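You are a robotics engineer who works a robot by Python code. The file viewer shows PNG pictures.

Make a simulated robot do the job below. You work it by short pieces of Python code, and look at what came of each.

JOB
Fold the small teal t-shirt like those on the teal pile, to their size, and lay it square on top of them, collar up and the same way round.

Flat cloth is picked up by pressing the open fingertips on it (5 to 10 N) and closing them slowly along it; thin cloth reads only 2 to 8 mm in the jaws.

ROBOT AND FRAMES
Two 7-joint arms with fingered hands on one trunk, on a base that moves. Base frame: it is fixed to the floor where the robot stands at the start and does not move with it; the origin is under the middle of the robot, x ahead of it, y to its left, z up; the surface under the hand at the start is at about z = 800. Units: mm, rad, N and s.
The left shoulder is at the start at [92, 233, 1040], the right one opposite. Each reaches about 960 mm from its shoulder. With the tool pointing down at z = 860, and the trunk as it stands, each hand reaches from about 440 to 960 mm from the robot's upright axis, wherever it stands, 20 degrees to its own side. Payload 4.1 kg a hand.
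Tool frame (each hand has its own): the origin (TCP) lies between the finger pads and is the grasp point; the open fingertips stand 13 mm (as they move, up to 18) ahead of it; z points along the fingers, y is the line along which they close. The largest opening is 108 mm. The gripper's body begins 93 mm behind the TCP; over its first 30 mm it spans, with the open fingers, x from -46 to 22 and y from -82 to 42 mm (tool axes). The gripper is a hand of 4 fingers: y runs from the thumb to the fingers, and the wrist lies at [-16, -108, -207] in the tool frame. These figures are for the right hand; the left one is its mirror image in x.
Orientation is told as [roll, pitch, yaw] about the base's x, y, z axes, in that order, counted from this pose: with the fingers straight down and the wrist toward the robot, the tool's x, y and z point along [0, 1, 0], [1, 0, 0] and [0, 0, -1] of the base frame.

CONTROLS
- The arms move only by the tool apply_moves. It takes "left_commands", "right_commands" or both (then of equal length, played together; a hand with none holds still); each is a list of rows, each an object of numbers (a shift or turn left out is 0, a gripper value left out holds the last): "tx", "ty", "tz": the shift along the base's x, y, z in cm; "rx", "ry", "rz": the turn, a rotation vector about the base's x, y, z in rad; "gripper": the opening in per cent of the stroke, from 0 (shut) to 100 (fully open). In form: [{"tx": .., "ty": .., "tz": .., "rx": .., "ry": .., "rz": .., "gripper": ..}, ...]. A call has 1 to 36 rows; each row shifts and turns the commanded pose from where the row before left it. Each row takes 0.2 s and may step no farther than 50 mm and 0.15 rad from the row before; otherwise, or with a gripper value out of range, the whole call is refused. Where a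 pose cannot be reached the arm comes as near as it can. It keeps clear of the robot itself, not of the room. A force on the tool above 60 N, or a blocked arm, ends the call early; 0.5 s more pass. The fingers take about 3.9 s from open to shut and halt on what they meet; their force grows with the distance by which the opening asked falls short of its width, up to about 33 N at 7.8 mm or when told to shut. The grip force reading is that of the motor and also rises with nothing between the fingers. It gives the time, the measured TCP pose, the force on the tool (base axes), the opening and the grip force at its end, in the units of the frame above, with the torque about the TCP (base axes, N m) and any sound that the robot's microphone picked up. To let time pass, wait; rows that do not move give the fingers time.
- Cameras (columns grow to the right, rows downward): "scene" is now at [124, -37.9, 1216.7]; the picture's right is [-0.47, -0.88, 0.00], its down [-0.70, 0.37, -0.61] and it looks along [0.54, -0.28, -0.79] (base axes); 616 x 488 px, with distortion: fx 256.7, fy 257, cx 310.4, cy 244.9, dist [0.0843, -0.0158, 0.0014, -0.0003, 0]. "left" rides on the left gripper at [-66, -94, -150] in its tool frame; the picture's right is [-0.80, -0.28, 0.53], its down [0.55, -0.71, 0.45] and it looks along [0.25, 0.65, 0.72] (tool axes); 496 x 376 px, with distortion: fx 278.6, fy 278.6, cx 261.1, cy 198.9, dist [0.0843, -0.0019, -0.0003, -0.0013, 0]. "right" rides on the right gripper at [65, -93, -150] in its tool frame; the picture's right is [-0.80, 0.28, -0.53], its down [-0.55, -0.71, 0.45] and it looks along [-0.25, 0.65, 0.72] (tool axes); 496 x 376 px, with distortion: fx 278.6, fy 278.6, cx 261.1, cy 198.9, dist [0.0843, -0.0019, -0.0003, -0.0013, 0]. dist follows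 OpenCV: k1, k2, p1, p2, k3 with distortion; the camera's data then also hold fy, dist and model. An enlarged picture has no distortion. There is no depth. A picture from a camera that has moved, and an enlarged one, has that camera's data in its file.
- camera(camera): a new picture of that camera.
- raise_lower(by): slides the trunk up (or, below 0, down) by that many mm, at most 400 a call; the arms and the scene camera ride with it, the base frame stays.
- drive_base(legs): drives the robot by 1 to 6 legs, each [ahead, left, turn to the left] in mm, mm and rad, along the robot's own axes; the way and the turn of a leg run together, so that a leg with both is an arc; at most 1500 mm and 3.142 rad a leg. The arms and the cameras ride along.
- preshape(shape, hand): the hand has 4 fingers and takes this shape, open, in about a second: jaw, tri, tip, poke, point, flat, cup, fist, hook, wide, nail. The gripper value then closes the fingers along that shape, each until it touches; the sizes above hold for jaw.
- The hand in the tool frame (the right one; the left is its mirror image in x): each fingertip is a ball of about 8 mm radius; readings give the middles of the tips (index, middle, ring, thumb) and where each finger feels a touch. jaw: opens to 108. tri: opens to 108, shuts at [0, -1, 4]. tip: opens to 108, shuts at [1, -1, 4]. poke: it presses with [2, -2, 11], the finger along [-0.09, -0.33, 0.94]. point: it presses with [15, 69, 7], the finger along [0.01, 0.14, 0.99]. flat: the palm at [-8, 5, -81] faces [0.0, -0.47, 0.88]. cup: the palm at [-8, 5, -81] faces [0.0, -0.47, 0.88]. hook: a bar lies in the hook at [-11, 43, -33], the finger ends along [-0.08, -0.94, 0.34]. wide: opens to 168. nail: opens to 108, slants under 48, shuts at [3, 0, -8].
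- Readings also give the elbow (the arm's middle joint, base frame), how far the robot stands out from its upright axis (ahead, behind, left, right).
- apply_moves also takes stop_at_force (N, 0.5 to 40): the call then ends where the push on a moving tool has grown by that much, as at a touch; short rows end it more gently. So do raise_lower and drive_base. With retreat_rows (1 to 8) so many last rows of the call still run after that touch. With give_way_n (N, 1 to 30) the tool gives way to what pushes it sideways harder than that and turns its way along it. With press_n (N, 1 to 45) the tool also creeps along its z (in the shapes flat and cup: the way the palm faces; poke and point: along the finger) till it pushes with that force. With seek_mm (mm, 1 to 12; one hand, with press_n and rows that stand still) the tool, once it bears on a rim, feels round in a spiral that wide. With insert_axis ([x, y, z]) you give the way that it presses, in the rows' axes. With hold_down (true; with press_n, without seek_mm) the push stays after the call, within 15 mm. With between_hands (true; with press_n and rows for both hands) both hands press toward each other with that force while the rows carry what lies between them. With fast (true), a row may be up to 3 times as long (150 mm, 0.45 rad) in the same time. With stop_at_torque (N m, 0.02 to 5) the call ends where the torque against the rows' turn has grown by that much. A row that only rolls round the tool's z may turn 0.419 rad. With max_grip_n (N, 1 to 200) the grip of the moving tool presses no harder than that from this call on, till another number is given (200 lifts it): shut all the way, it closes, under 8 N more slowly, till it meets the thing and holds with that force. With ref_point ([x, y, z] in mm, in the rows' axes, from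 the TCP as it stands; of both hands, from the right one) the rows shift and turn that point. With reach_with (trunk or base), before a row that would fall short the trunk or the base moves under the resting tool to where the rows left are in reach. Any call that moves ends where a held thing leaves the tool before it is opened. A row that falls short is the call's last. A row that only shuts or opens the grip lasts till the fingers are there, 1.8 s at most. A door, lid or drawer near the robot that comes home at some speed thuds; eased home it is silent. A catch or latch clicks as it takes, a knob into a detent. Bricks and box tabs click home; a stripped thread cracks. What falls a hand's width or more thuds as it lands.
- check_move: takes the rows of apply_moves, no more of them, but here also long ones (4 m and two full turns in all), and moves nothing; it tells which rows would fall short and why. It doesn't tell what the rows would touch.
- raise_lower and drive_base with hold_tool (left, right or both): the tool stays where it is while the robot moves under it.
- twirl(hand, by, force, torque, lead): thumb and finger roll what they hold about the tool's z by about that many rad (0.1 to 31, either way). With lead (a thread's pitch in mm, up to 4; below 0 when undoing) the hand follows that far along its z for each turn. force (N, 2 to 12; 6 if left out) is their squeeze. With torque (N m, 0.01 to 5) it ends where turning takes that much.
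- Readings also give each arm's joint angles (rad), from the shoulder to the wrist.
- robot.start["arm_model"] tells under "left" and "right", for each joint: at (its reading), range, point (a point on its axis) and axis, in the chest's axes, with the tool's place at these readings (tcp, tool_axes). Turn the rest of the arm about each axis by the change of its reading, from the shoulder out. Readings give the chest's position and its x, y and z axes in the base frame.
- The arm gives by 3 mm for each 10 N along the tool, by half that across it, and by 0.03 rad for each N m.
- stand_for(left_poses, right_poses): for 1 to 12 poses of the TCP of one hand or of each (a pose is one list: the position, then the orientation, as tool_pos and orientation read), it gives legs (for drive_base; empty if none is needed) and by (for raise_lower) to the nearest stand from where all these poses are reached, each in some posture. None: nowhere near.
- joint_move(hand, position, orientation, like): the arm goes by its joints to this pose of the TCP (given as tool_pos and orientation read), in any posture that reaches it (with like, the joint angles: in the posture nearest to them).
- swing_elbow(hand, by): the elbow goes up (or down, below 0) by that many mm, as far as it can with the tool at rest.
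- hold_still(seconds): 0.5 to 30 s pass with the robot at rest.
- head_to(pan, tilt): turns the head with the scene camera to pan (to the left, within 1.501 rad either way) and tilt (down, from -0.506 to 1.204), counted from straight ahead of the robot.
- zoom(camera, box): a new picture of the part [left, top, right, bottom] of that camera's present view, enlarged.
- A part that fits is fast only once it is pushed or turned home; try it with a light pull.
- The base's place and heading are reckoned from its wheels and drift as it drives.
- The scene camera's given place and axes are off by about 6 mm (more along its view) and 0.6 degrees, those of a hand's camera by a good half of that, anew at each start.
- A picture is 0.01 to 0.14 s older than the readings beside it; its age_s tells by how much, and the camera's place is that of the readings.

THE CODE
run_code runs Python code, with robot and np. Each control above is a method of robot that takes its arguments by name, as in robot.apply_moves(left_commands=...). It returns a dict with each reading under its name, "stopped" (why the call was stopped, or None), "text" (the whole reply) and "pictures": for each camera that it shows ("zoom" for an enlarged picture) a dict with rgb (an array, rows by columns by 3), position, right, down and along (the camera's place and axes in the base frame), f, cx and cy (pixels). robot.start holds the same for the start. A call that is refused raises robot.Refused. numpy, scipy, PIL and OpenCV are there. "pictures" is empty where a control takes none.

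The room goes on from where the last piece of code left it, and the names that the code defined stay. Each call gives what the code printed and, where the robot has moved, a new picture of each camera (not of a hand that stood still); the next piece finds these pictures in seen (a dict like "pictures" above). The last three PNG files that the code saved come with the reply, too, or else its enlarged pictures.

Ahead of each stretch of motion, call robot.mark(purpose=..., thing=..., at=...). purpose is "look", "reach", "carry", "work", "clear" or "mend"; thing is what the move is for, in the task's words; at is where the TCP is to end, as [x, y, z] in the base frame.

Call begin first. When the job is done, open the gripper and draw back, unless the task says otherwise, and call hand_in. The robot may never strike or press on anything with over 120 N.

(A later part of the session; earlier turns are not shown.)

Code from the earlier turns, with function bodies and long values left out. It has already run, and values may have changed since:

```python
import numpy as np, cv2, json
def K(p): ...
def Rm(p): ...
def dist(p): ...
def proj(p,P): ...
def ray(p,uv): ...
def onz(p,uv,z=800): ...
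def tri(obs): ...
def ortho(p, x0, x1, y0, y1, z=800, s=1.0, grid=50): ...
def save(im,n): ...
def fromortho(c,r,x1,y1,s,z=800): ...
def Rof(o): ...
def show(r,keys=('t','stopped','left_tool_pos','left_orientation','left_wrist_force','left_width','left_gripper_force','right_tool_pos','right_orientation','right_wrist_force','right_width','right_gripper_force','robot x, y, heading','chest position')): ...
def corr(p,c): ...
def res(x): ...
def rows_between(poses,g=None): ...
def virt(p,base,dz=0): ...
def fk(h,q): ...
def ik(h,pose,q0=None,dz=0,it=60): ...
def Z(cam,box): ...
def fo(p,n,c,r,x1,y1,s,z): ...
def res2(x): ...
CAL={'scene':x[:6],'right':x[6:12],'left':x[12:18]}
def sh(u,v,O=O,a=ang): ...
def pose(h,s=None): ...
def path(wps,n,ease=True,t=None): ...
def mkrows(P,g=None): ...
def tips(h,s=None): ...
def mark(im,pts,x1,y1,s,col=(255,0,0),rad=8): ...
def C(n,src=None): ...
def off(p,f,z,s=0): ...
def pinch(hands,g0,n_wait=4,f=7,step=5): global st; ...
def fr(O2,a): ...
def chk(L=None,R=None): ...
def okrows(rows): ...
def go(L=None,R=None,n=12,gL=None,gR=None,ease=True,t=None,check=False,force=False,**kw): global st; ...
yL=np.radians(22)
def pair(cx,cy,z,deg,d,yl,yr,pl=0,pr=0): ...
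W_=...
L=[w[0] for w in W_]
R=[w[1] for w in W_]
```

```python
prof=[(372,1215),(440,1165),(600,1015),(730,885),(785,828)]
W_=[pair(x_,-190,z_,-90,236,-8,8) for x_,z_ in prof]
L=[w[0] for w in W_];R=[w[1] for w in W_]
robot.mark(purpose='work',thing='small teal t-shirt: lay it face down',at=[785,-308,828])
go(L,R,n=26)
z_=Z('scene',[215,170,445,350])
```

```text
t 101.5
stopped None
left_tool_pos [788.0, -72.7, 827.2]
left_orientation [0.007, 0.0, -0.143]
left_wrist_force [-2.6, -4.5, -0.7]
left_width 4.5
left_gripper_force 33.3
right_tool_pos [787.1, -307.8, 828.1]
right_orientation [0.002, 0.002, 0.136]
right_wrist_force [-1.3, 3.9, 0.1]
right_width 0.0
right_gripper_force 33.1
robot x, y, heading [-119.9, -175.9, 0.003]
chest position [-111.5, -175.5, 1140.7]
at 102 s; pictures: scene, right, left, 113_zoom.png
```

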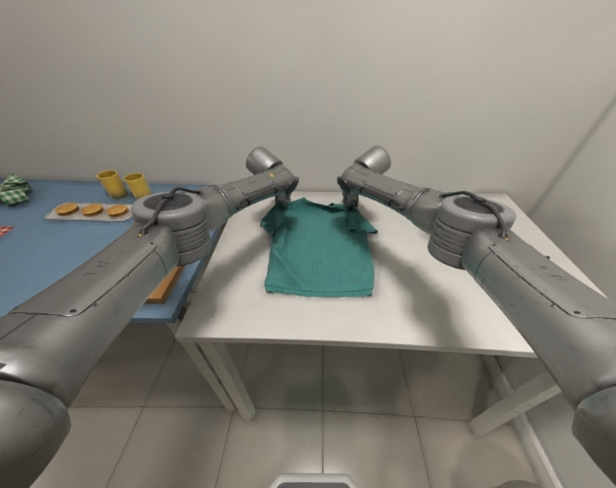

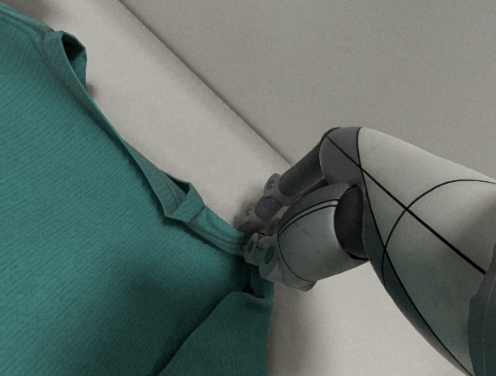

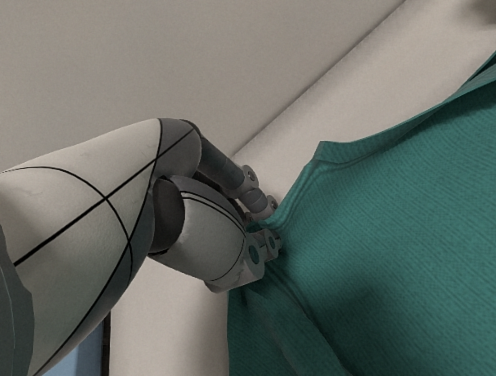

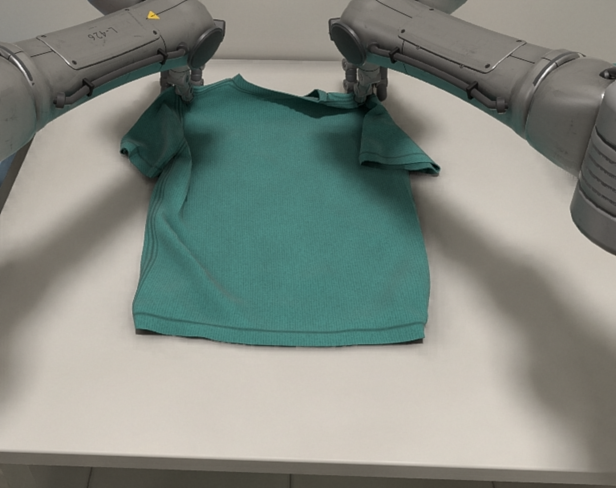

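```python
robot.mark(purpose='clear',thing='small teal t-shirt shoulders',at=[680,-440,930])
st=robot.apply_moves(left_commands=[{'tz':-0.6,'ty':0.2},{'gripper':15,'tx':0.6},{'gripper':30,'tx':0.5,'tz':0.4},{'gripper':30}],right_commands=[{'tz':-0.6,'ty':-0.2},{'gripper':15,'tx':0.6},{'gripper':30,'tx':0.5,'tz':0.4},{'gripper':30}])
L=[[795,-65,875,0,0,-.14],[740,-10,930,0,0,-.35],[650,40,950,0,0,-.5]]
R=[[795,-315,875,0,0,.14],[745,-375,930,0,0,.45],[660,-440,940,0,0,.8]]
go(L,R,n=11,gL=40,gR=40)
z_=Z('scene',[225,180,425,338])
save(ortho(corr(z_,CAL['scene']),340,860,-480,80,z=803,s=1.8),'a.png')
```

```text
Traceback (most recent call last):
  File "code38", line 6, in <module>
    go(L,R,n=11,gL=40,gR=40)
    ~~^^^^^^^^^^^^^^^^^^^^^^
  File "code32", line 12, in go
    if 'fall short' in txt and not force: raise RuntimeError(txt)
                                          ^^^^^^^^^^^^^^^^^^^^^^^
RuntimeError: right hand would fall short: row 1 (row 1: the arm is stretched; short by 13.0 mm and 0.0 rad; another posture of the arm reaches the last pose; with reach_with the robot looks for a place from which the rows are in reach)
at 104 s; pictures: scene, right, left
```

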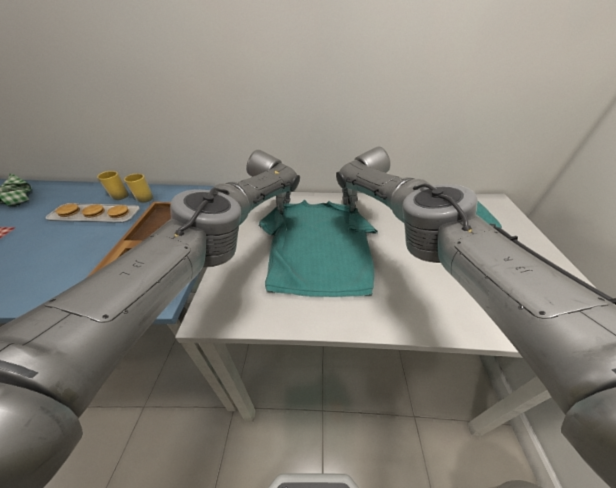

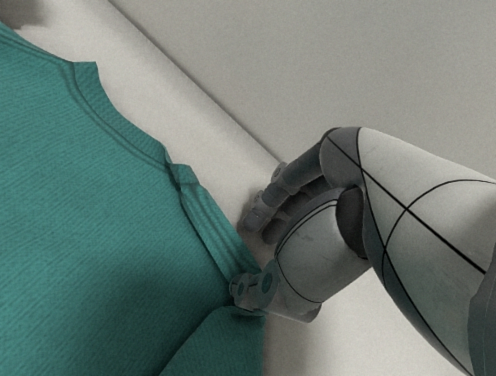

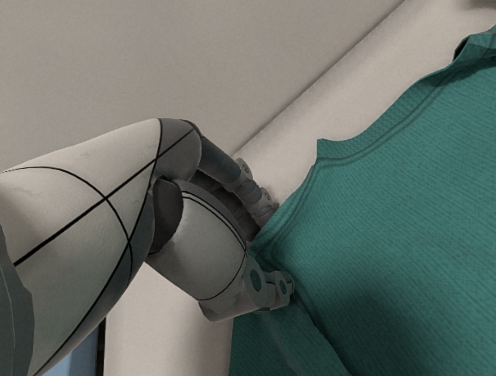

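```python
print(pose('left'),pose('right'))
L=[[790,-67,872,0,-.1,-.14],[735,-10,930,0,-.05,-.35],[650,40,950,0,0,-.5]]
R=[[790,-313,872,0,-.12,.14],[730,-375,930,0,-.08,.4],[640,-440,940,0,0,.8]]
go(L,R,n=11,gL=40,gR=40)
z_=Z('scene',[225,180,425,338])
save(ortho(corr(z_,CAL['scene']),340,860,-480,80,z=803,s=1.8),'a.png'); save(z_['rgb'],'b.png')
```

```text
[ 7.955e+02 -7.040e+01  8.204e+02  5.000e-03 -4.000e-03 -1.450e-01] [ 7.989e+02 -3.097e+02  8.259e+02  5.000e-03 -3.000e-03  1.360e-01]
t 106.9
stopped None
left_tool_pos [645.4, 39.7, 951.3]
left_orientation [-0.002, 0.0, -0.496]
left_wrist_force [-1.2, -1.8, -0.3]
left_width 42.6
left_gripper_force 0.0
right_tool_pos [638.9, -441.1, 938.8]
right_orientation [0.0, 0.0, 0.798]
right_wrist_force [0.3, 1.8, 0.3]
right_width 41.4
right_gripper_force 0.2
robot x, y, heading [-119.8, -175.9, 0.003]
chest position [-112.4, -175.8, 1143.2]
at 107 s; pictures: scene, right, left, a.png, b.png
```

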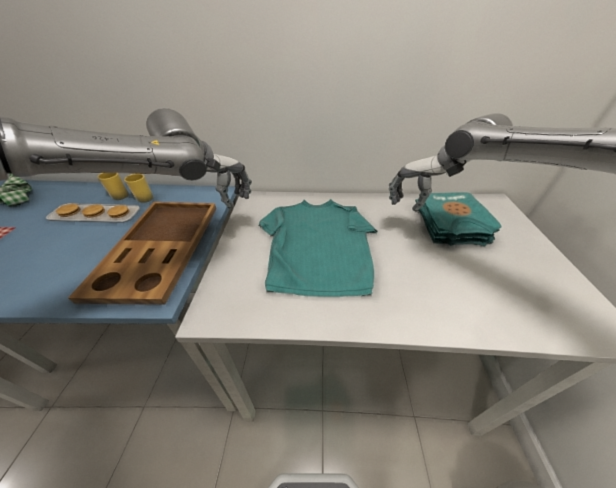

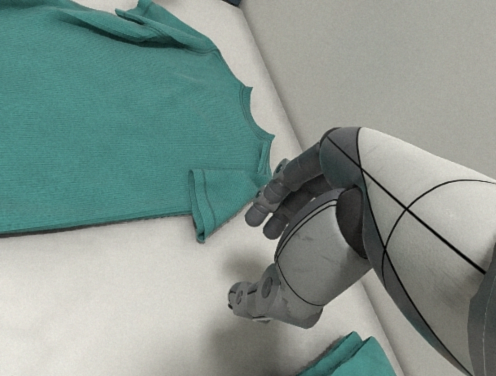

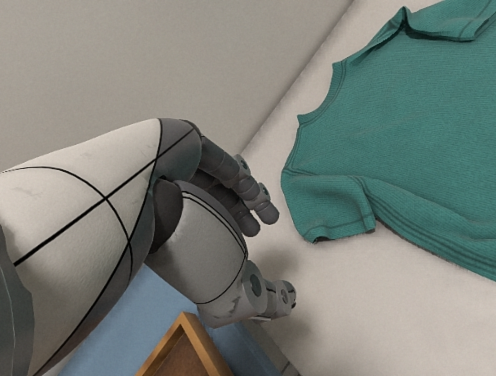

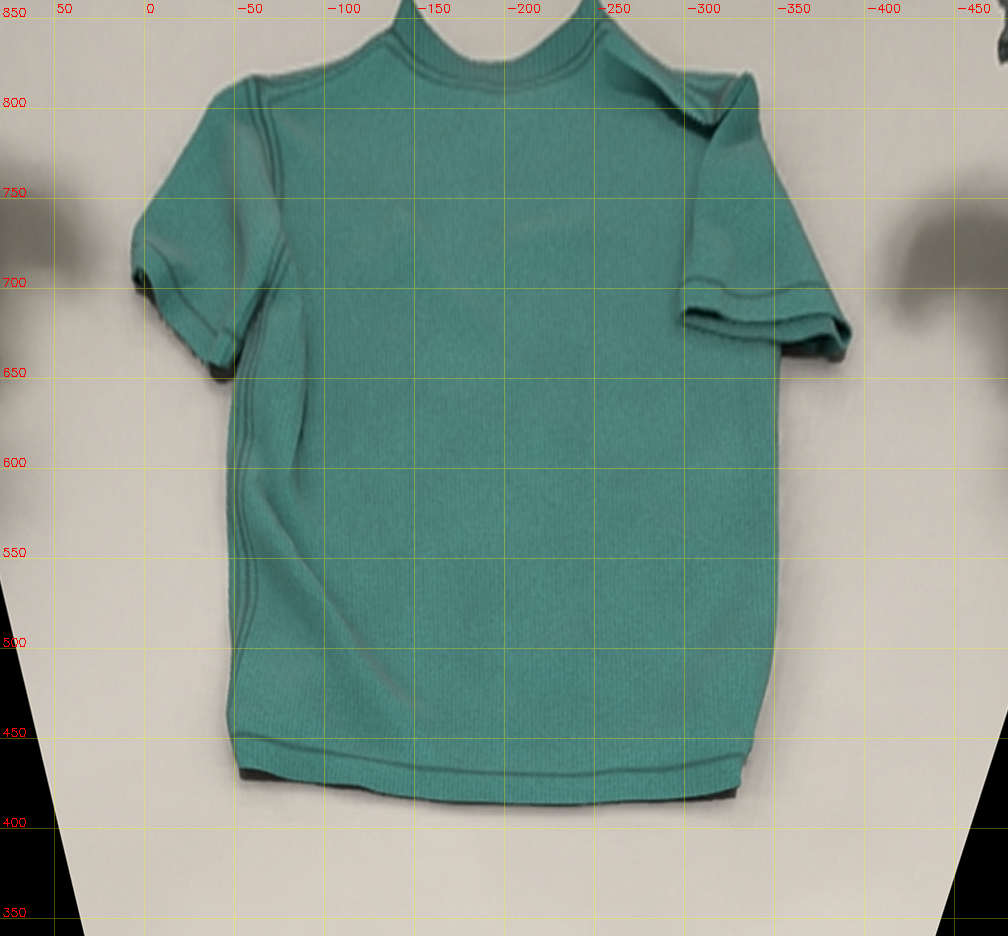

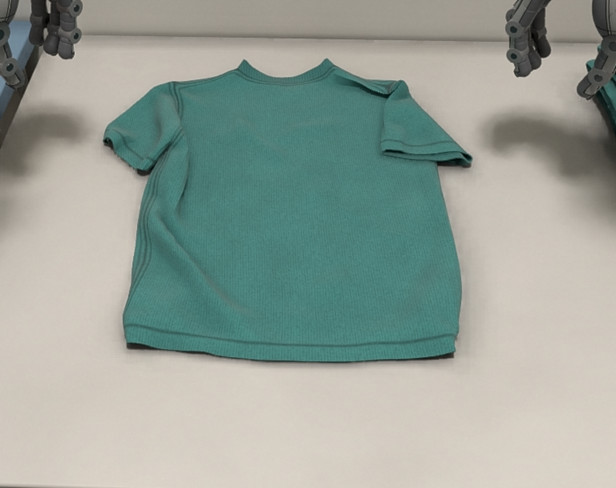

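```python
P5=dict(seen); z5=z_
zh1=Z('scene',[255,255,325,311]); zh2=Z('scene',[315,255,385,311]); zs1=Z('scene',[325,190,395,246]); zs2=Z('scene',[250,190,320,246])
zr=Z('right',[160,130,300,255]); zl=Z('left',[270,140,400,260])
save(np.hstack([zh1['rgb'],zh2['rgb']]),'a.png'); save(np.hstack([zs2['rgb'],zs1['rgb']]),'b.png'); save(np.hstack([zl['rgb'],zr['rgb']]),'c.png')
```

```text
at 107 s; pictures: a.png, b.png, c.png
```

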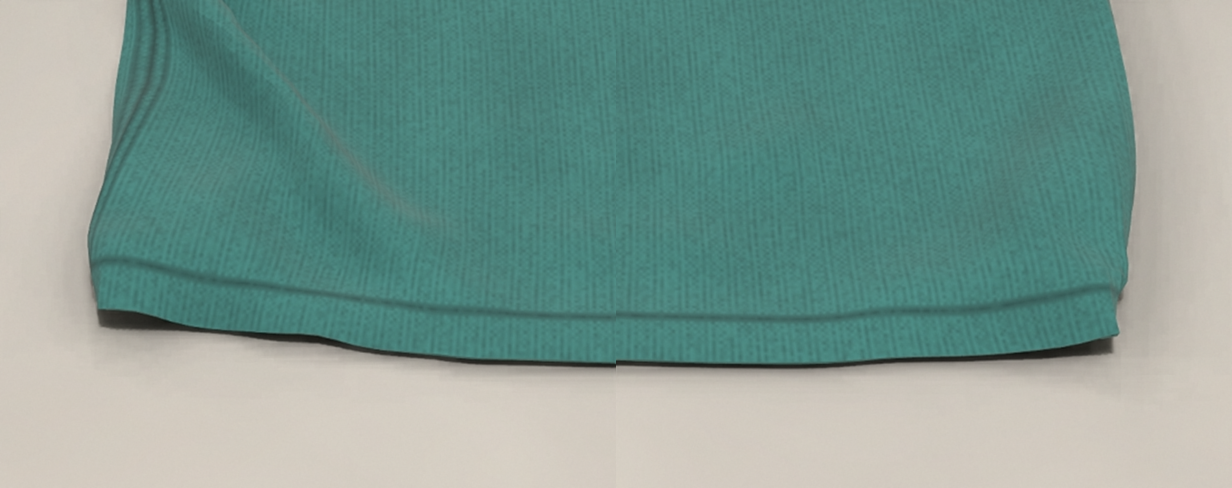

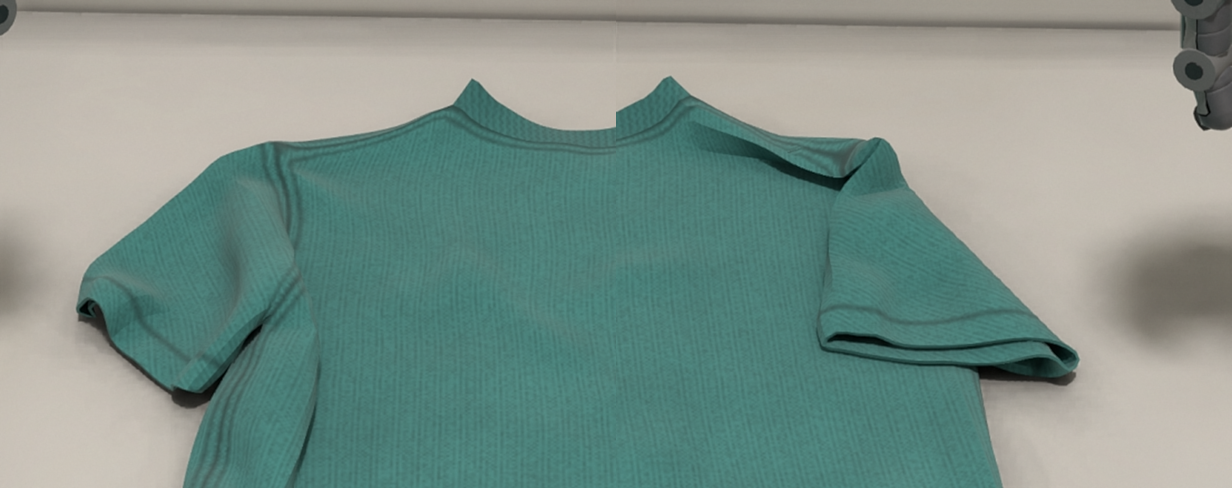

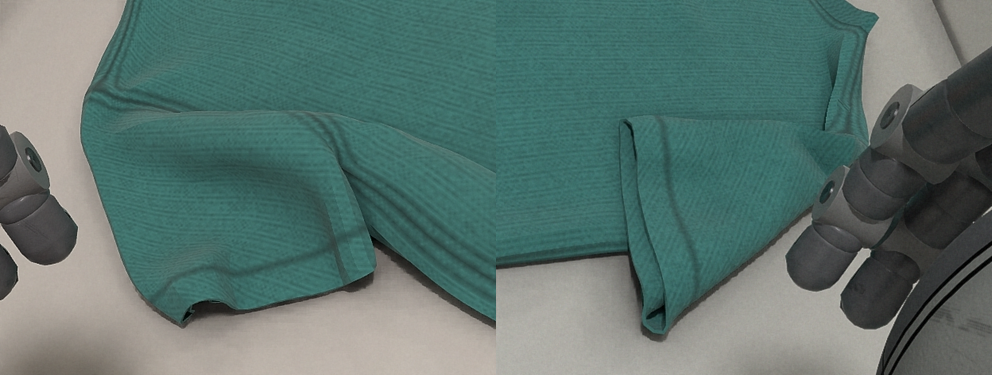

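```python
c=lambda p,n: corr(p,CAL[n])
for k,(a,b) in dict(cuffIn=((205,345),(126,123)),cuffOut=((460,360),(160,337)),curl=((226,177),(331,130)),collarTip=((54,77),(381,18))).items():
    print(k,tri([(c(zs1,'scene'),np.array(a,float)),(c(zr,'right'),np.array(b,float))]))
for k,(a,b) in dict(cuffTop=((79,312),(184,326)),cuffUnder=((200,388),(374,272)),shoulder=((268,143),(86,93))).items():
    print(k,tri([(c(zs2,'scene'),np.array(a,float)),(c(zl,'left'),np.array(b,float))]))
print('hemL',onz(c(zh1,'scene'),(98,327),800),onz(c(zh1,'scene'),(99,309),810),'hemR',onz(c(zh2,'scene'),(497,354),800),onz(c(zh2,'scene'),(502,334),811),'hem mid',onz(c(zh1,'scene'),(600,362),803))
save(np.hstack([ortho(C('left',P5),400,890,-400,40,z=803,s=1.4),ortho(C('right',P5),400,890,-420,20,z=803,s=1.4)]),'a.png')
```

```text
cuffIn (array([ 685.70319637, -296.71517297,  799.680361  ]), [array([-0.2, -0.4]), array([-0.3,  0.3])])
cuffOut (array([ 669.62661398, -391.72239425,  804.59707295]), [array([1.1, 1.3]), array([ 0.9, -1.5])])
curl (array([ 780.03749715, -313.76166335,  812.70319176]), [array([-1.5, -4.2]), array([-2.8,  2.6])])
collarTip (array([ 844.20018863, -247.01991729,  817.1004959 ]), [array([0.1, 0.3]), array([ 0.2, -0.2])])
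cuffTop (array([706.38596119,   7.22978607, 799.35912667]), [array([-2.1,  1.4]), array([-0.1, -2.6])])
cuffUnder (array([655.01282871, -44.95498409, 803.22940137]), [array([-5.1,  4. ]), array([-0.8, -6.9])])
shoulder (array([812.82952697, -59.94069797, 806.16729721]), [array([ 0.8, -1.4]), array([0.6, 1.3])])
hemL [429.11360207 -52.54473277 800.        ] [428.36106991 -54.1401576  810.        ] hemR [ 418.35701016 -329.2690528   800.        ] [ 417.63602953 -328.84678466  811.        ] hem mid [ 413.79020823 -203.50558966  803.        ]
at 107 s; pictures: a.png
```

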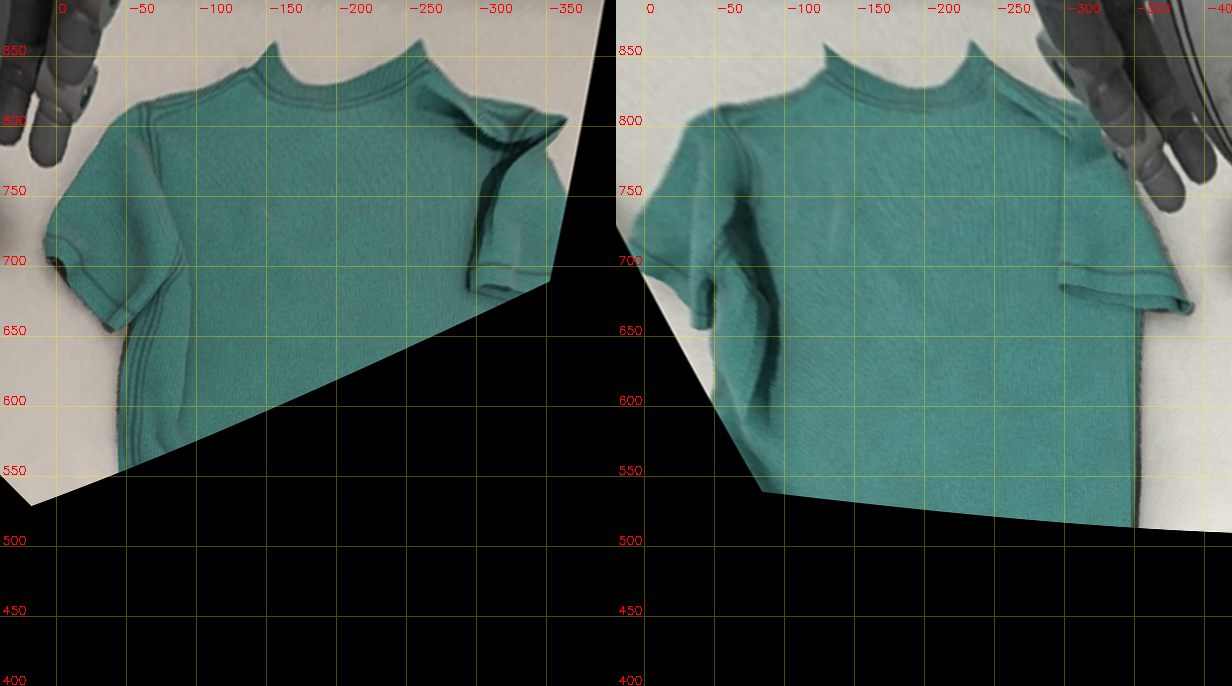

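```python
D=np.radians
def P(x,y,z,yaw,pitch=0,roll=0): return np.array([x,y,z,roll,pitch,D(yaw)],float)
seqL=[P(455,-300,900,-80),P(455,-342,815,-90,.06),P(455,-290,860,-90,-.25),P(455,-241,828,-90,-.6),P(560,-100,930,-80),P(720,-10,815,-80),P(735,-90,930,-70,.0),P(745,-250,830,-60,.2),P(560,-100,930,-80),P(440,-115,815,-90),P(630,-115,880,-90),P(820,-115,840,-80)]
seqR=[P(690,-345,880,85),P(706,-327,815,90),P(725,-270,920,60),P(736,-159,830,30),P(560,-250,930,80),P(455,-40,815,90,.06),P(455,-92,860,90,-.25),P(455,-141,828,90,-.6),P(500,-250,930,90),P(440,-267,815,90),P(630,-267,880,90),P(820,-267,840,80)]
for dx in (60,100,140):
    print(dx); s=np.array([dx,0,0,0,0,0])
    chk([p-s for p in seqL[:8]],[p-s for p in seqR[:8]])
    chk([p-s for p in seqL[8:]],[p-s for p in seqR[8:]])
```

```text
60
left hand would fall short: row 8 (row 8: the arm is stretched; short by 24.0 mm and 0.035 rad; no clear posture reaches the last pose from here; it does with the base 100.0 mm ahead and 0.0 to the left; it does with the tool turned by [-0.14, -0.506, -0.07] rad about the base axes; with reach_with the robot looks for a place from which the rows are in reach)
left hand would fall short: row 4 (row 4: the arm is stretched; short by 73.0 mm and 0.052 rad; no clear posture reaches the last pose from here; it does with the base 200.0 mm ahead and 0.0 to the left; with reach_with the robot looks for a place from which the rows are in reach)
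right hand would fall short: row 4 (row 4: the arm is stretched; short by 70.0 mm and 0.052 rad; no clear posture reaches the last pose from here; it does with the base 200.0 mm ahead and 0.0 to the left; with reach_with the robot looks for a place from which the rows are in reach)
100
every row is in reach
left hand would fall short: row 4 (row 4: the arm is stretched; short by 29.0 mm and 0.017 rad; no clear posture reaches the last pose from here; it does with the base 100.0 mm ahead and 0.0 to the left; it does with the tool turned by [0.087, -0.524, 0.0] rad about the base axes; with reach_with the robot looks for a place from which the rows are in reach)
right hand would fall short: row 4 (row 4: the arm is stretched; short by 26.0 mm and 0.017 rad; no clear posture reaches the last pose from here; it does with the base 100.0 mm ahead and 0.0 to the left; it does with the tool turned by [-0.087, -0.524, 0.0] rad about the base axes; with reach_with the robot looks for a place from which the rows are in reach)
140
every row is in reach
every row is in reach
at 107 s; pictures: scene
```

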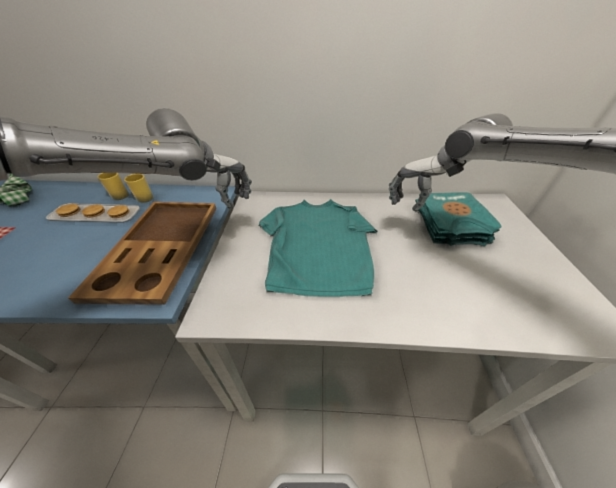

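```python
robot.mark(purpose='reach',thing='small teal t-shirt: right sleeve and right hem corner',at=[706,-327,815])
st=robot.drive_base(legs=[[140,0,0]],hold_tool='both'); show(st)
L=[P(520,-170,915,-65),P(458,-325,870,-88,.04),P(455,-342,850,-90,.06)]
R=[P(680,-375,900,70),P(703,-333,865,88),P(706,-327,850,90)]
go(L,R,n=14,gL=34,gR=30,t=[0,.55,.9,1])
print(np.round(tips('left')),np.round(tips('right')))
```

```text
t 110.3
stopped None
left_tool_pos [642.0, 37.9, 951.4]
left_orientation [-0.002, -0.002, -0.497]
left_wrist_force [1.2, -2.3, 0.3]
left_width 42.6
left_gripper_force 0.1
right_tool_pos [634.7, -442.6, 939.6]
right_orientation [-0.002, 0.0, 0.796]
right_wrist_force [1.3, 0.1, 0.3]
right_width 41.4
right_gripper_force 0.1
robot x, y, heading [24.6, -175.5, -0.005]
chest position [23.6, -176.4, 1142.8]
t 114.5
stopped None
left_tool_pos [455.6, -341.7, 849.7]
left_orientation [-0.002, 0.059, -1.574]
left_wrist_force [-1.2, -2.6, 1.0]
left_width 38.7
left_gripper_force 0.1
right_tool_pos [706.1, -326.3, 850.1]
right_orientation [0.0, 0.0, 1.566]
right_wrist_force [0.4, 0.0, 1.2]
right_width 33.3
right_gripper_force 0.0
robot x, y, heading [24.5, -175.6, -0.005]
chest position [24.8, -177.5, 1142.5]
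[[ 448. -367.  844.]
 [ 466. -367.  844.]
 [ 482. -368.  849.]
 [ 457. -316.  848.]] [[ 697. -303.  846.]
 [ 716. -302.  846.]
 [ 734. -302.  850.]
 [ 708. -352.  848.]]
at 115 s; pictures: scene, right, left
```

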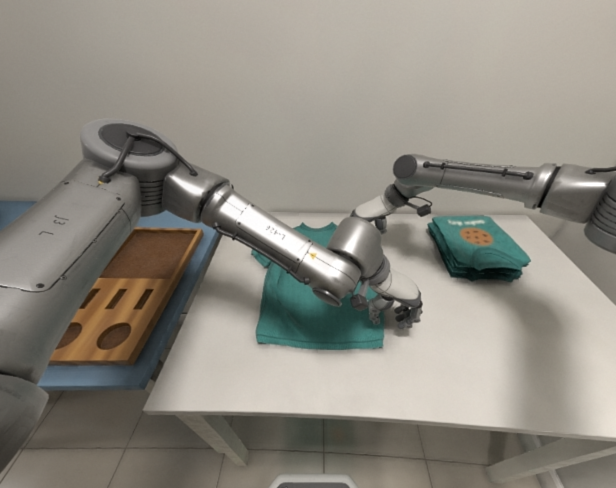

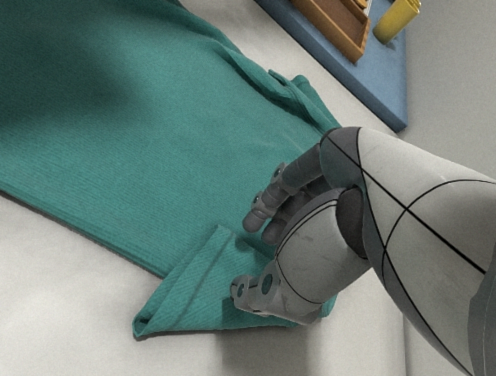

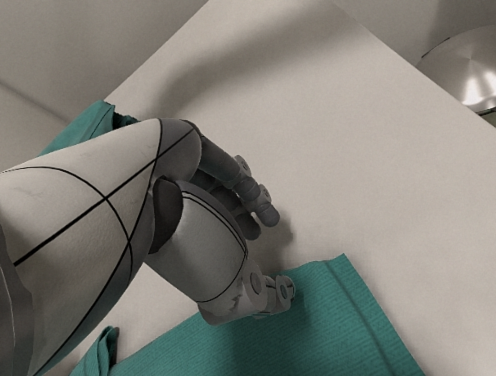

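```python
a=mark(ortho(C('left'),380,560,-420,-240,z=806,s=3),tips('left'),560,-240,3)
b=mark(ortho(C('right'),620,800,-420,-240,z=805,s=3),tips('right'),800,-240,3)
save(np.hstack([a,b]),'a.png')
save(ortho(C('scene'),340,880,-480,80,z=803,s=1.5),'b.png')
```

```text
at 115 s; pictures: a.png, b.png
```

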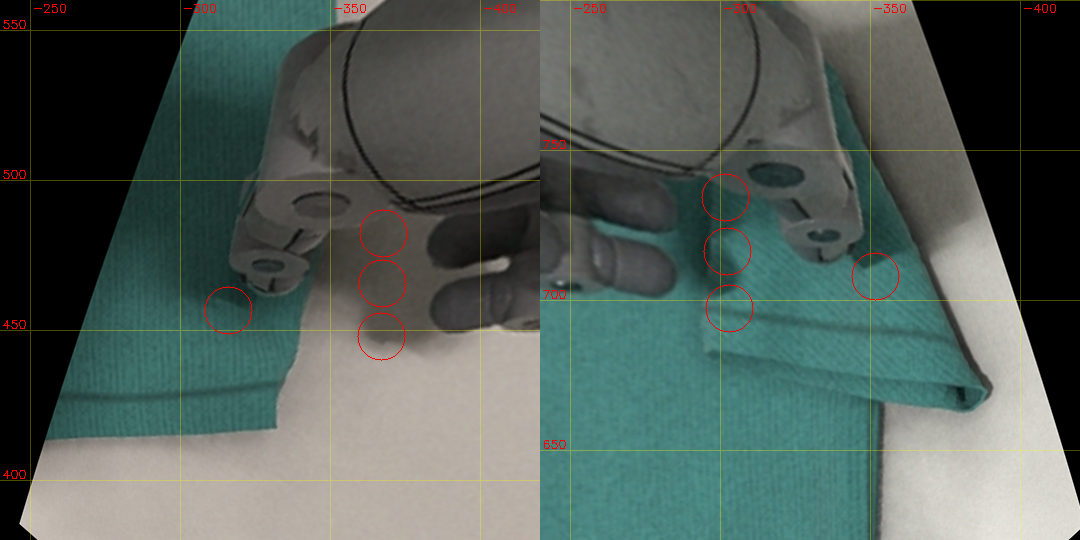

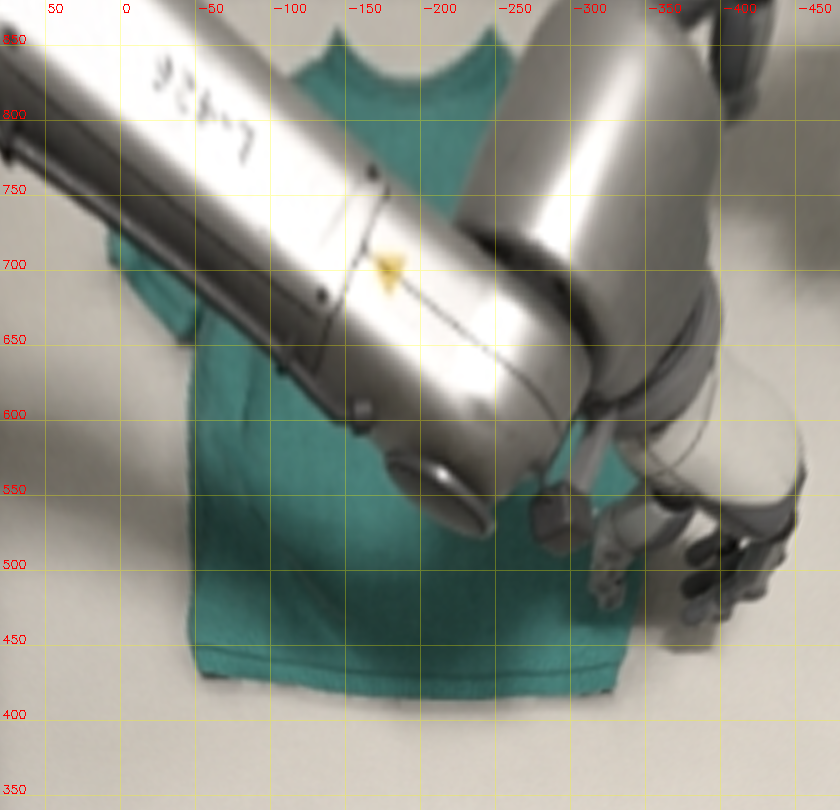

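```python
def pinch2(g0,n_wait=6,f=6,n=7):
    global st
    a={}
    for h,g in g0.items():
        gs=[g]*n_wait+list(np.linspace(g,0,n+1)[1:])+[0,0]
        a[h+'_commands']=[{'gripper':float(x_)} for x_ in gs]
    st=robot.apply_moves(**a,press_n=f); show(st)
    for h in g0: print(h,st[h+'_fingertips'])
go([P(455,-338,820,-90,.07)],[P(706,-327,821,90,-.02)],n=3,ease=False)
pinch2({'left':34,'right':30},f=5.5)
zl=Z('left',[190,150,390,340]); zr=Z('right',[120,150,340,350])
```

```text
t 115.5
stopped None
left_tool_pos [455.3, -338.2, 819.9]
left_orientation [-0.003, 0.068, -1.574]
left_wrist_force [-0.6, -2.6, 1.9]
left_width 38.7
left_gripper_force 0.0
right_tool_pos [706.6, -326.6, 820.7]
right_orientation [0.004, -0.019, 1.574]
right_wrist_force [-0.3, -0.1, 1.7]
right_width 33.3
right_gripper_force 0.0
robot x, y, heading [24.5, -175.6, -0.005]
chest position [25.0, -177.4, 1141.8]
t 121.6
stopped None
left_tool_pos [454.3, -336.9, 812.9]
left_orientation [-0.003, 0.066, -1.574]
left_wrist_force [-2.2, -0.3, 7.8]
left_width 0.0
left_gripper_force 33.2
right_tool_pos [706.2, -327.2, 815.1]
right_orientation [0.002, -0.019, 1.574]
right_wrist_force [1.3, -1.0, 4.6]
right_width 3.3
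right_gripper_force 33.0
robot x, y, heading [24.5, -175.5, -0.005]
chest position [23.5, -176.8, 1141.9]
left [[-9.8, 8.2, 4.0], [10.2, -2.0, -0.9], [27.2, 2.9, 1.3], [-3.0, 4.1, -1.2]]
right [[8.7, 9.0, 2.8], [-10.3, 9.7, 3.1], [-26.7, 6.3, 1.0], [2.7, 2.3, -0.7]]
at 122 s; pictures: scene, right, left, 142_zoom.png, 143_zoom.png
```

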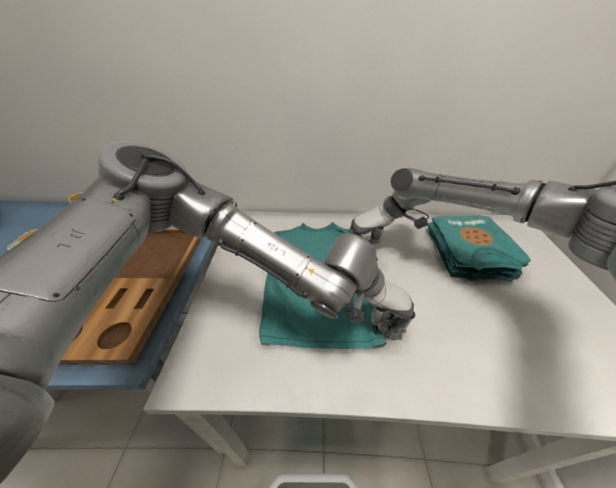

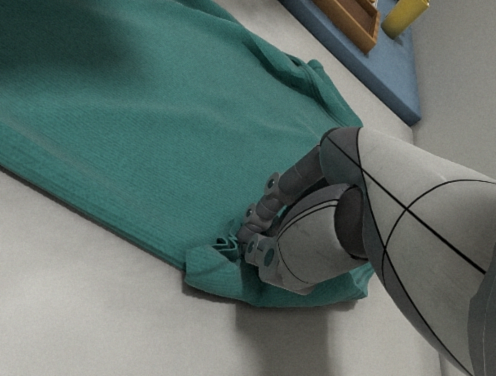

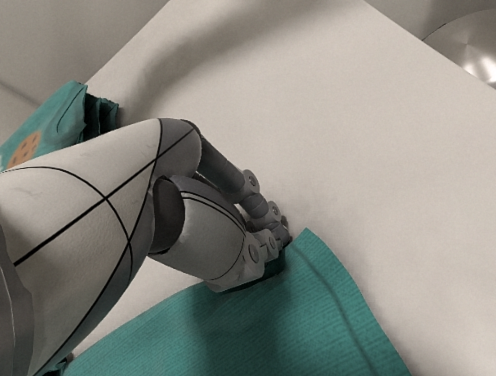

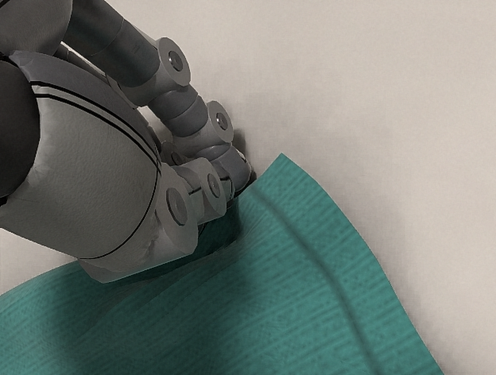

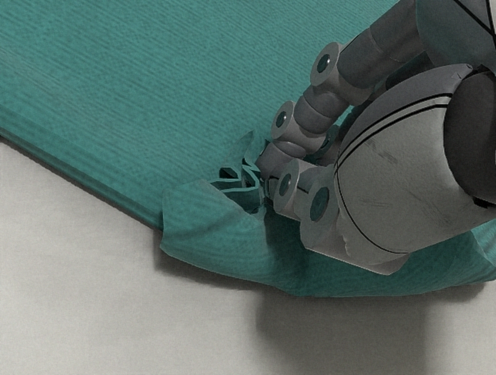

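```python
robot.mark(purpose='work',thing='small teal t-shirt: fold the right side in',at=[736,-159,830])
go([P(453,-322,843,-90,-.08)],[P(716,-335,885,75)],n=6)
zl=Z('left',[170,130,420,360]); zr=Z('right',[100,130,380,370])
```

```text
t 123.0
stopped stopped in row 5 (left hand): the held thing left the tool; the commanded pose is now the measured one
left_tool_pos [454.6, -325.7, 833.1]
left_orientation [0.007, -0.04, -1.569]
left_wrist_force [-0.7, -2.8, -2.4]
left_width 0.0
left_gripper_force 32.9
right_tool_pos [713.1, -332.7, 866.6]
right_orientation [-0.002, -0.009, 1.374]
right_wrist_force [1.7, 0.1, 0.1]
right_width 0.9
right_gripper_force 33.1
robot x, y, heading [24.5, -175.6, -0.005]
chest position [24.4, -176.9, 1143.3]
at 123 s; pictures: scene, right, left, 147_zoom.png, 148_zoom.png
```

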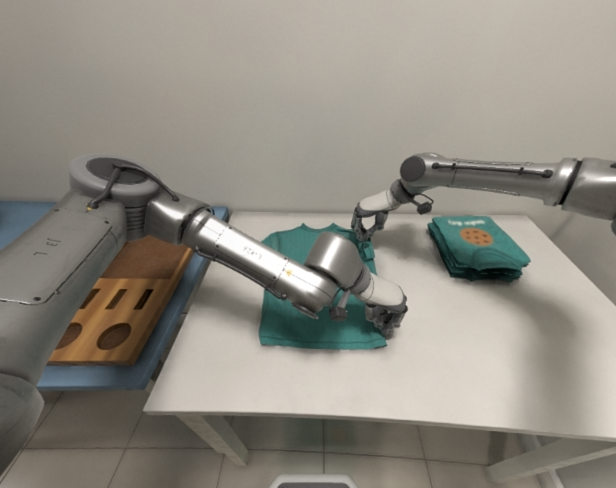

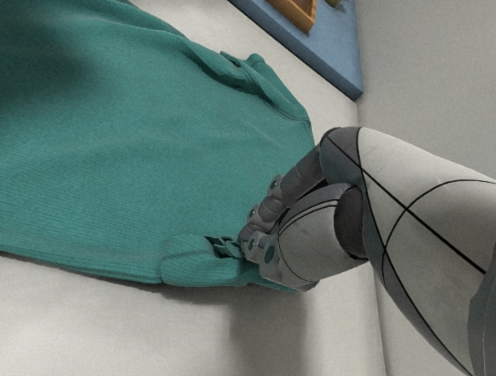

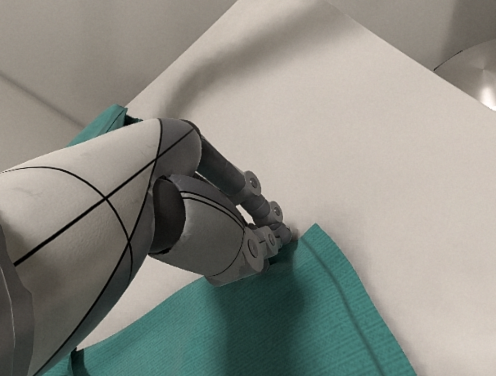

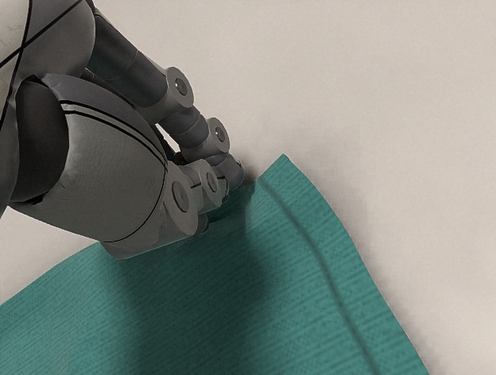

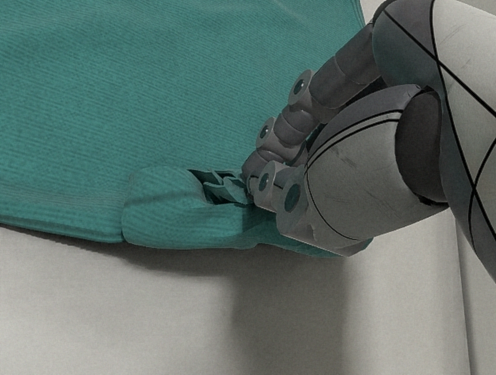

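```python
zs=Z('scene',[320,195,410,285]); zr=Z('right',[150,195,290,305])
a=mark(ortho(C('left'),380,560,-420,-240,z=806,s=3),tips('left'),560,-240,3)
save(zs['rgb'],'a.png'); save(zr['rgb'],'b.png'); save(a,'c.png')
```

```text
at 123 s; pictures: a.png, b.png, c.png
```

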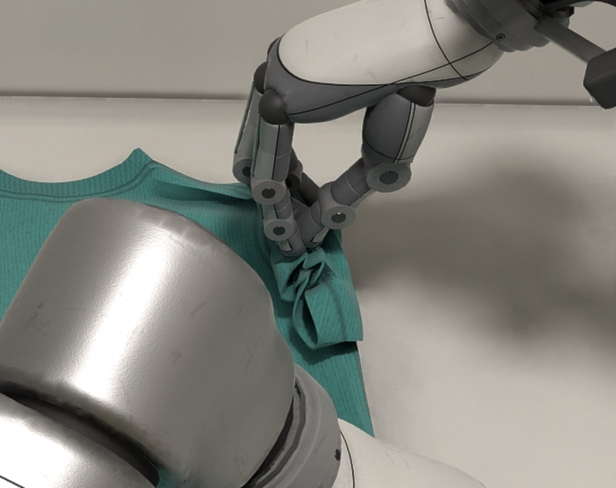

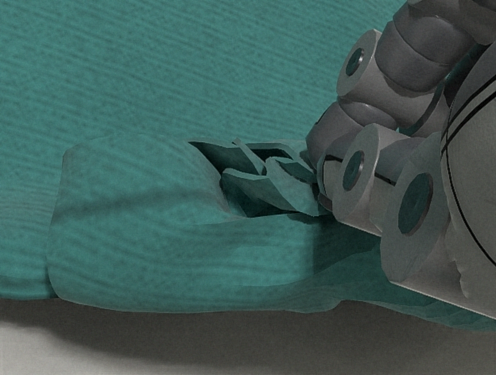

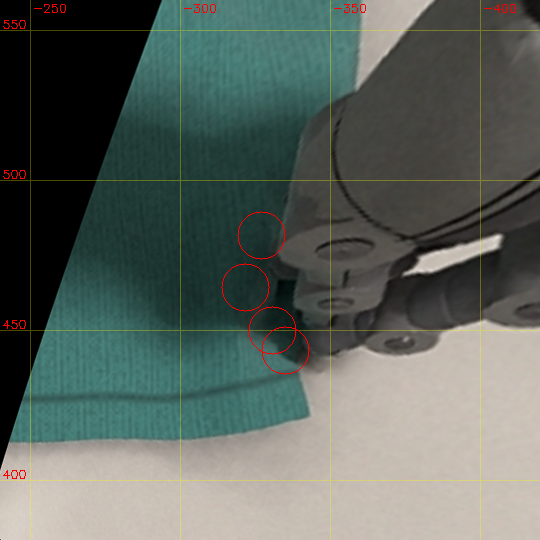

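```python
go([P(462,-335,862,-90,0)],[P(722,-295,925,55)],n=6,gL=36)
zl=Z('left',[0,130,420,376]); zr=Z('right',[0,100,380,370]); zs=Z('scene',[290,195,450,360])
```

```text
t 125.1
stopped None
left_tool_pos [461.9, -335.7, 861.8]
left_orientation [0.0, -0.003, -1.569]
left_wrist_force [-1.4, -0.5, -1.0]
left_width 38.7
left_gripper_force 0.0
right_tool_pos [722.2, -295.3, 925.2]
right_orientation [0.002, 0.0, 0.958]
right_wrist_force [-0.5, 0.7, 2.2]
right_width 0.3
right_gripper_force 32.6
robot x, y, heading [24.5, -175.6, -0.005]
chest position [24.7, -177.2, 1142.8]
at 125 s; pictures: scene, right, left, 154_zoom.png, 155_zoom.png, 156_zoom.png
```

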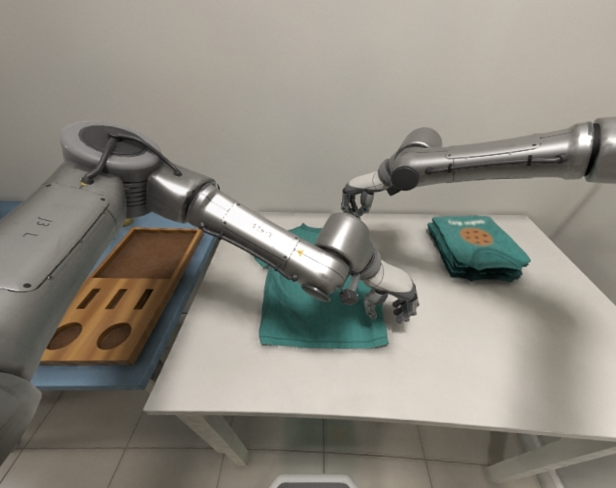

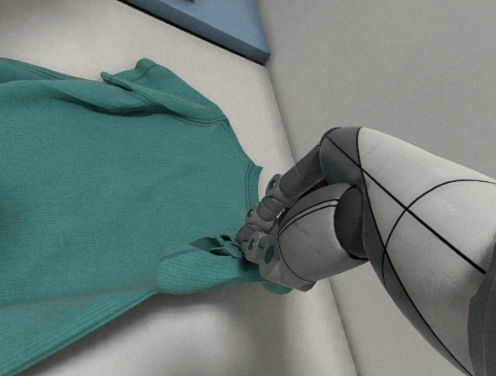

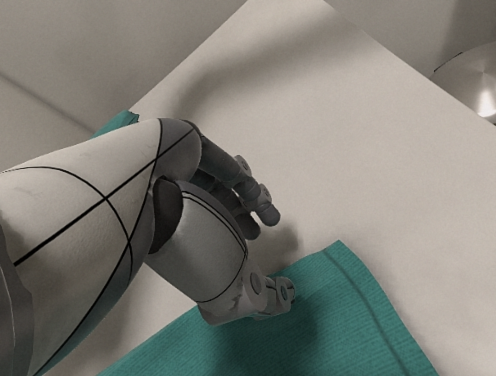

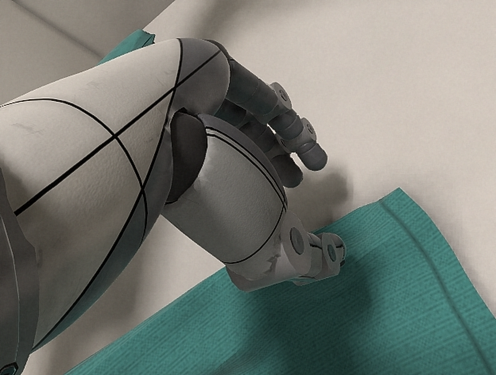

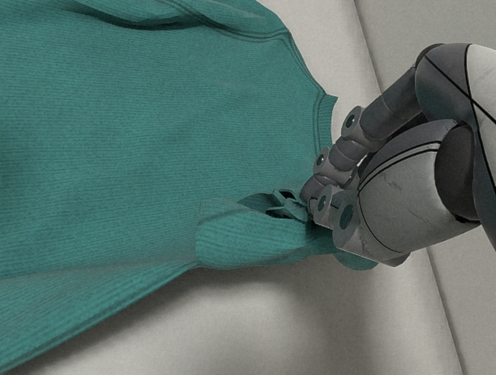

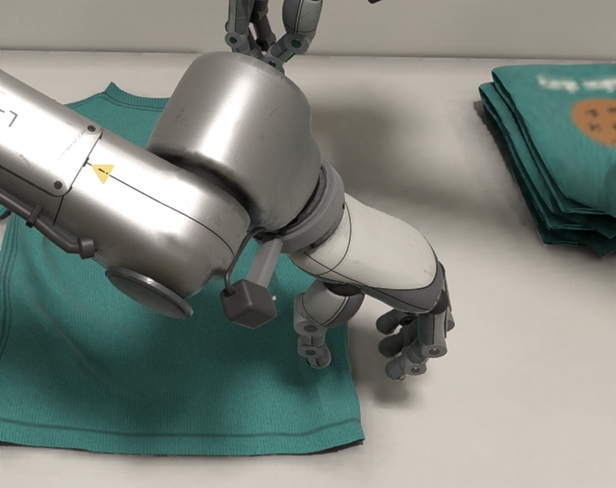

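```python
zs2=Z('scene',[345,285,425,355]); zl2=Z('left',[230,215,390,340])
lc=C('left'); sc=c(zs2,'scene')
save(np.hstack([ortho(lc,380,620,-400,-240,z=804,s=3),ortho(sc,380,620,-400,-240,z=804,s=3),ortho(C('right'),540,780,-400,-240,z=804,s=3)]),'a.png')
save(zs2['rgb'],'b.png'); save(zl2['rgb'],'c.png')
```

```text
at 125 s; pictures: a.png, b.png, c.png
```

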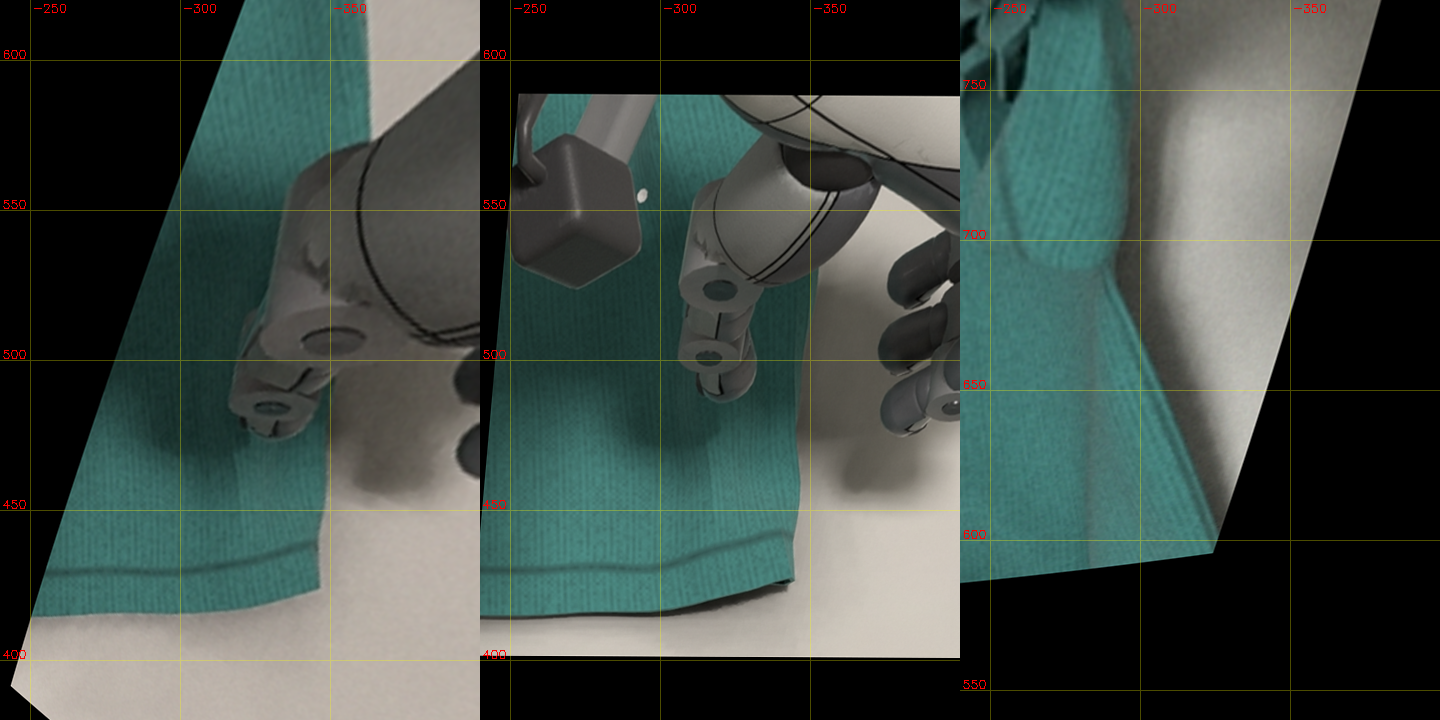

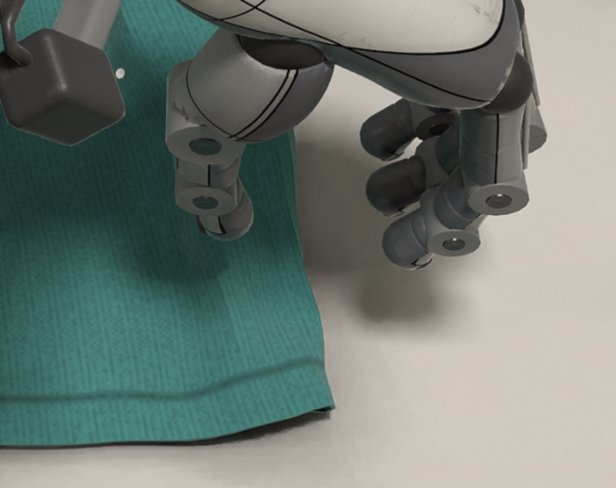

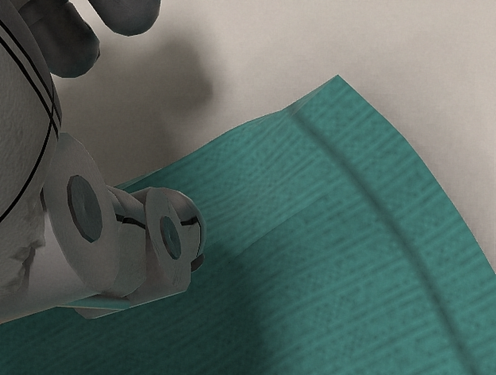

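```python
robot.mark(purpose='mend',thing='small teal t-shirt: regrip the right hem corner from beneath',at=[466,-311,827])
L=[P(490,-340,845,-90,.35),P(496,-336,828,-90,.45),P(488,-316,827,-90,.45),P(468,-311,827,-90,.45)]
go(L,None,n=11,t=[0,.35,.55,.8,1])
print(np.round(tips('left')))
zl=Z('left',[180,150,400,350]); zs=Z('scene',[335,270,435,355])
```

```text
t 128.1
stopped None
left_tool_pos [468.3, -310.8, 827.2]
left_orientation [0.002, 0.452, -1.571]
left_wrist_force [-0.5, -2.3, -0.8]
left_width 38.7
left_gripper_force 0.0
right_tool_pos [722.1, -295.5, 925.1]
right_orientation [0.002, 0.0, 0.958]
right_wrist_force [-0.4, 0.4, 1.9]
right_width 0.3
right_gripper_force 33.3
robot x, y, heading [24.5, -175.6, -0.005]
chest position [24.6, -177.8, 1142.5]
[[ 459. -333.  812.]
 [ 479. -333.  813.]
 [ 496. -335.  815.]
 [ 470. -284.  836.]]
at 128 s; pictures: scene, left, 162_zoom.png, 163_zoom.png
```

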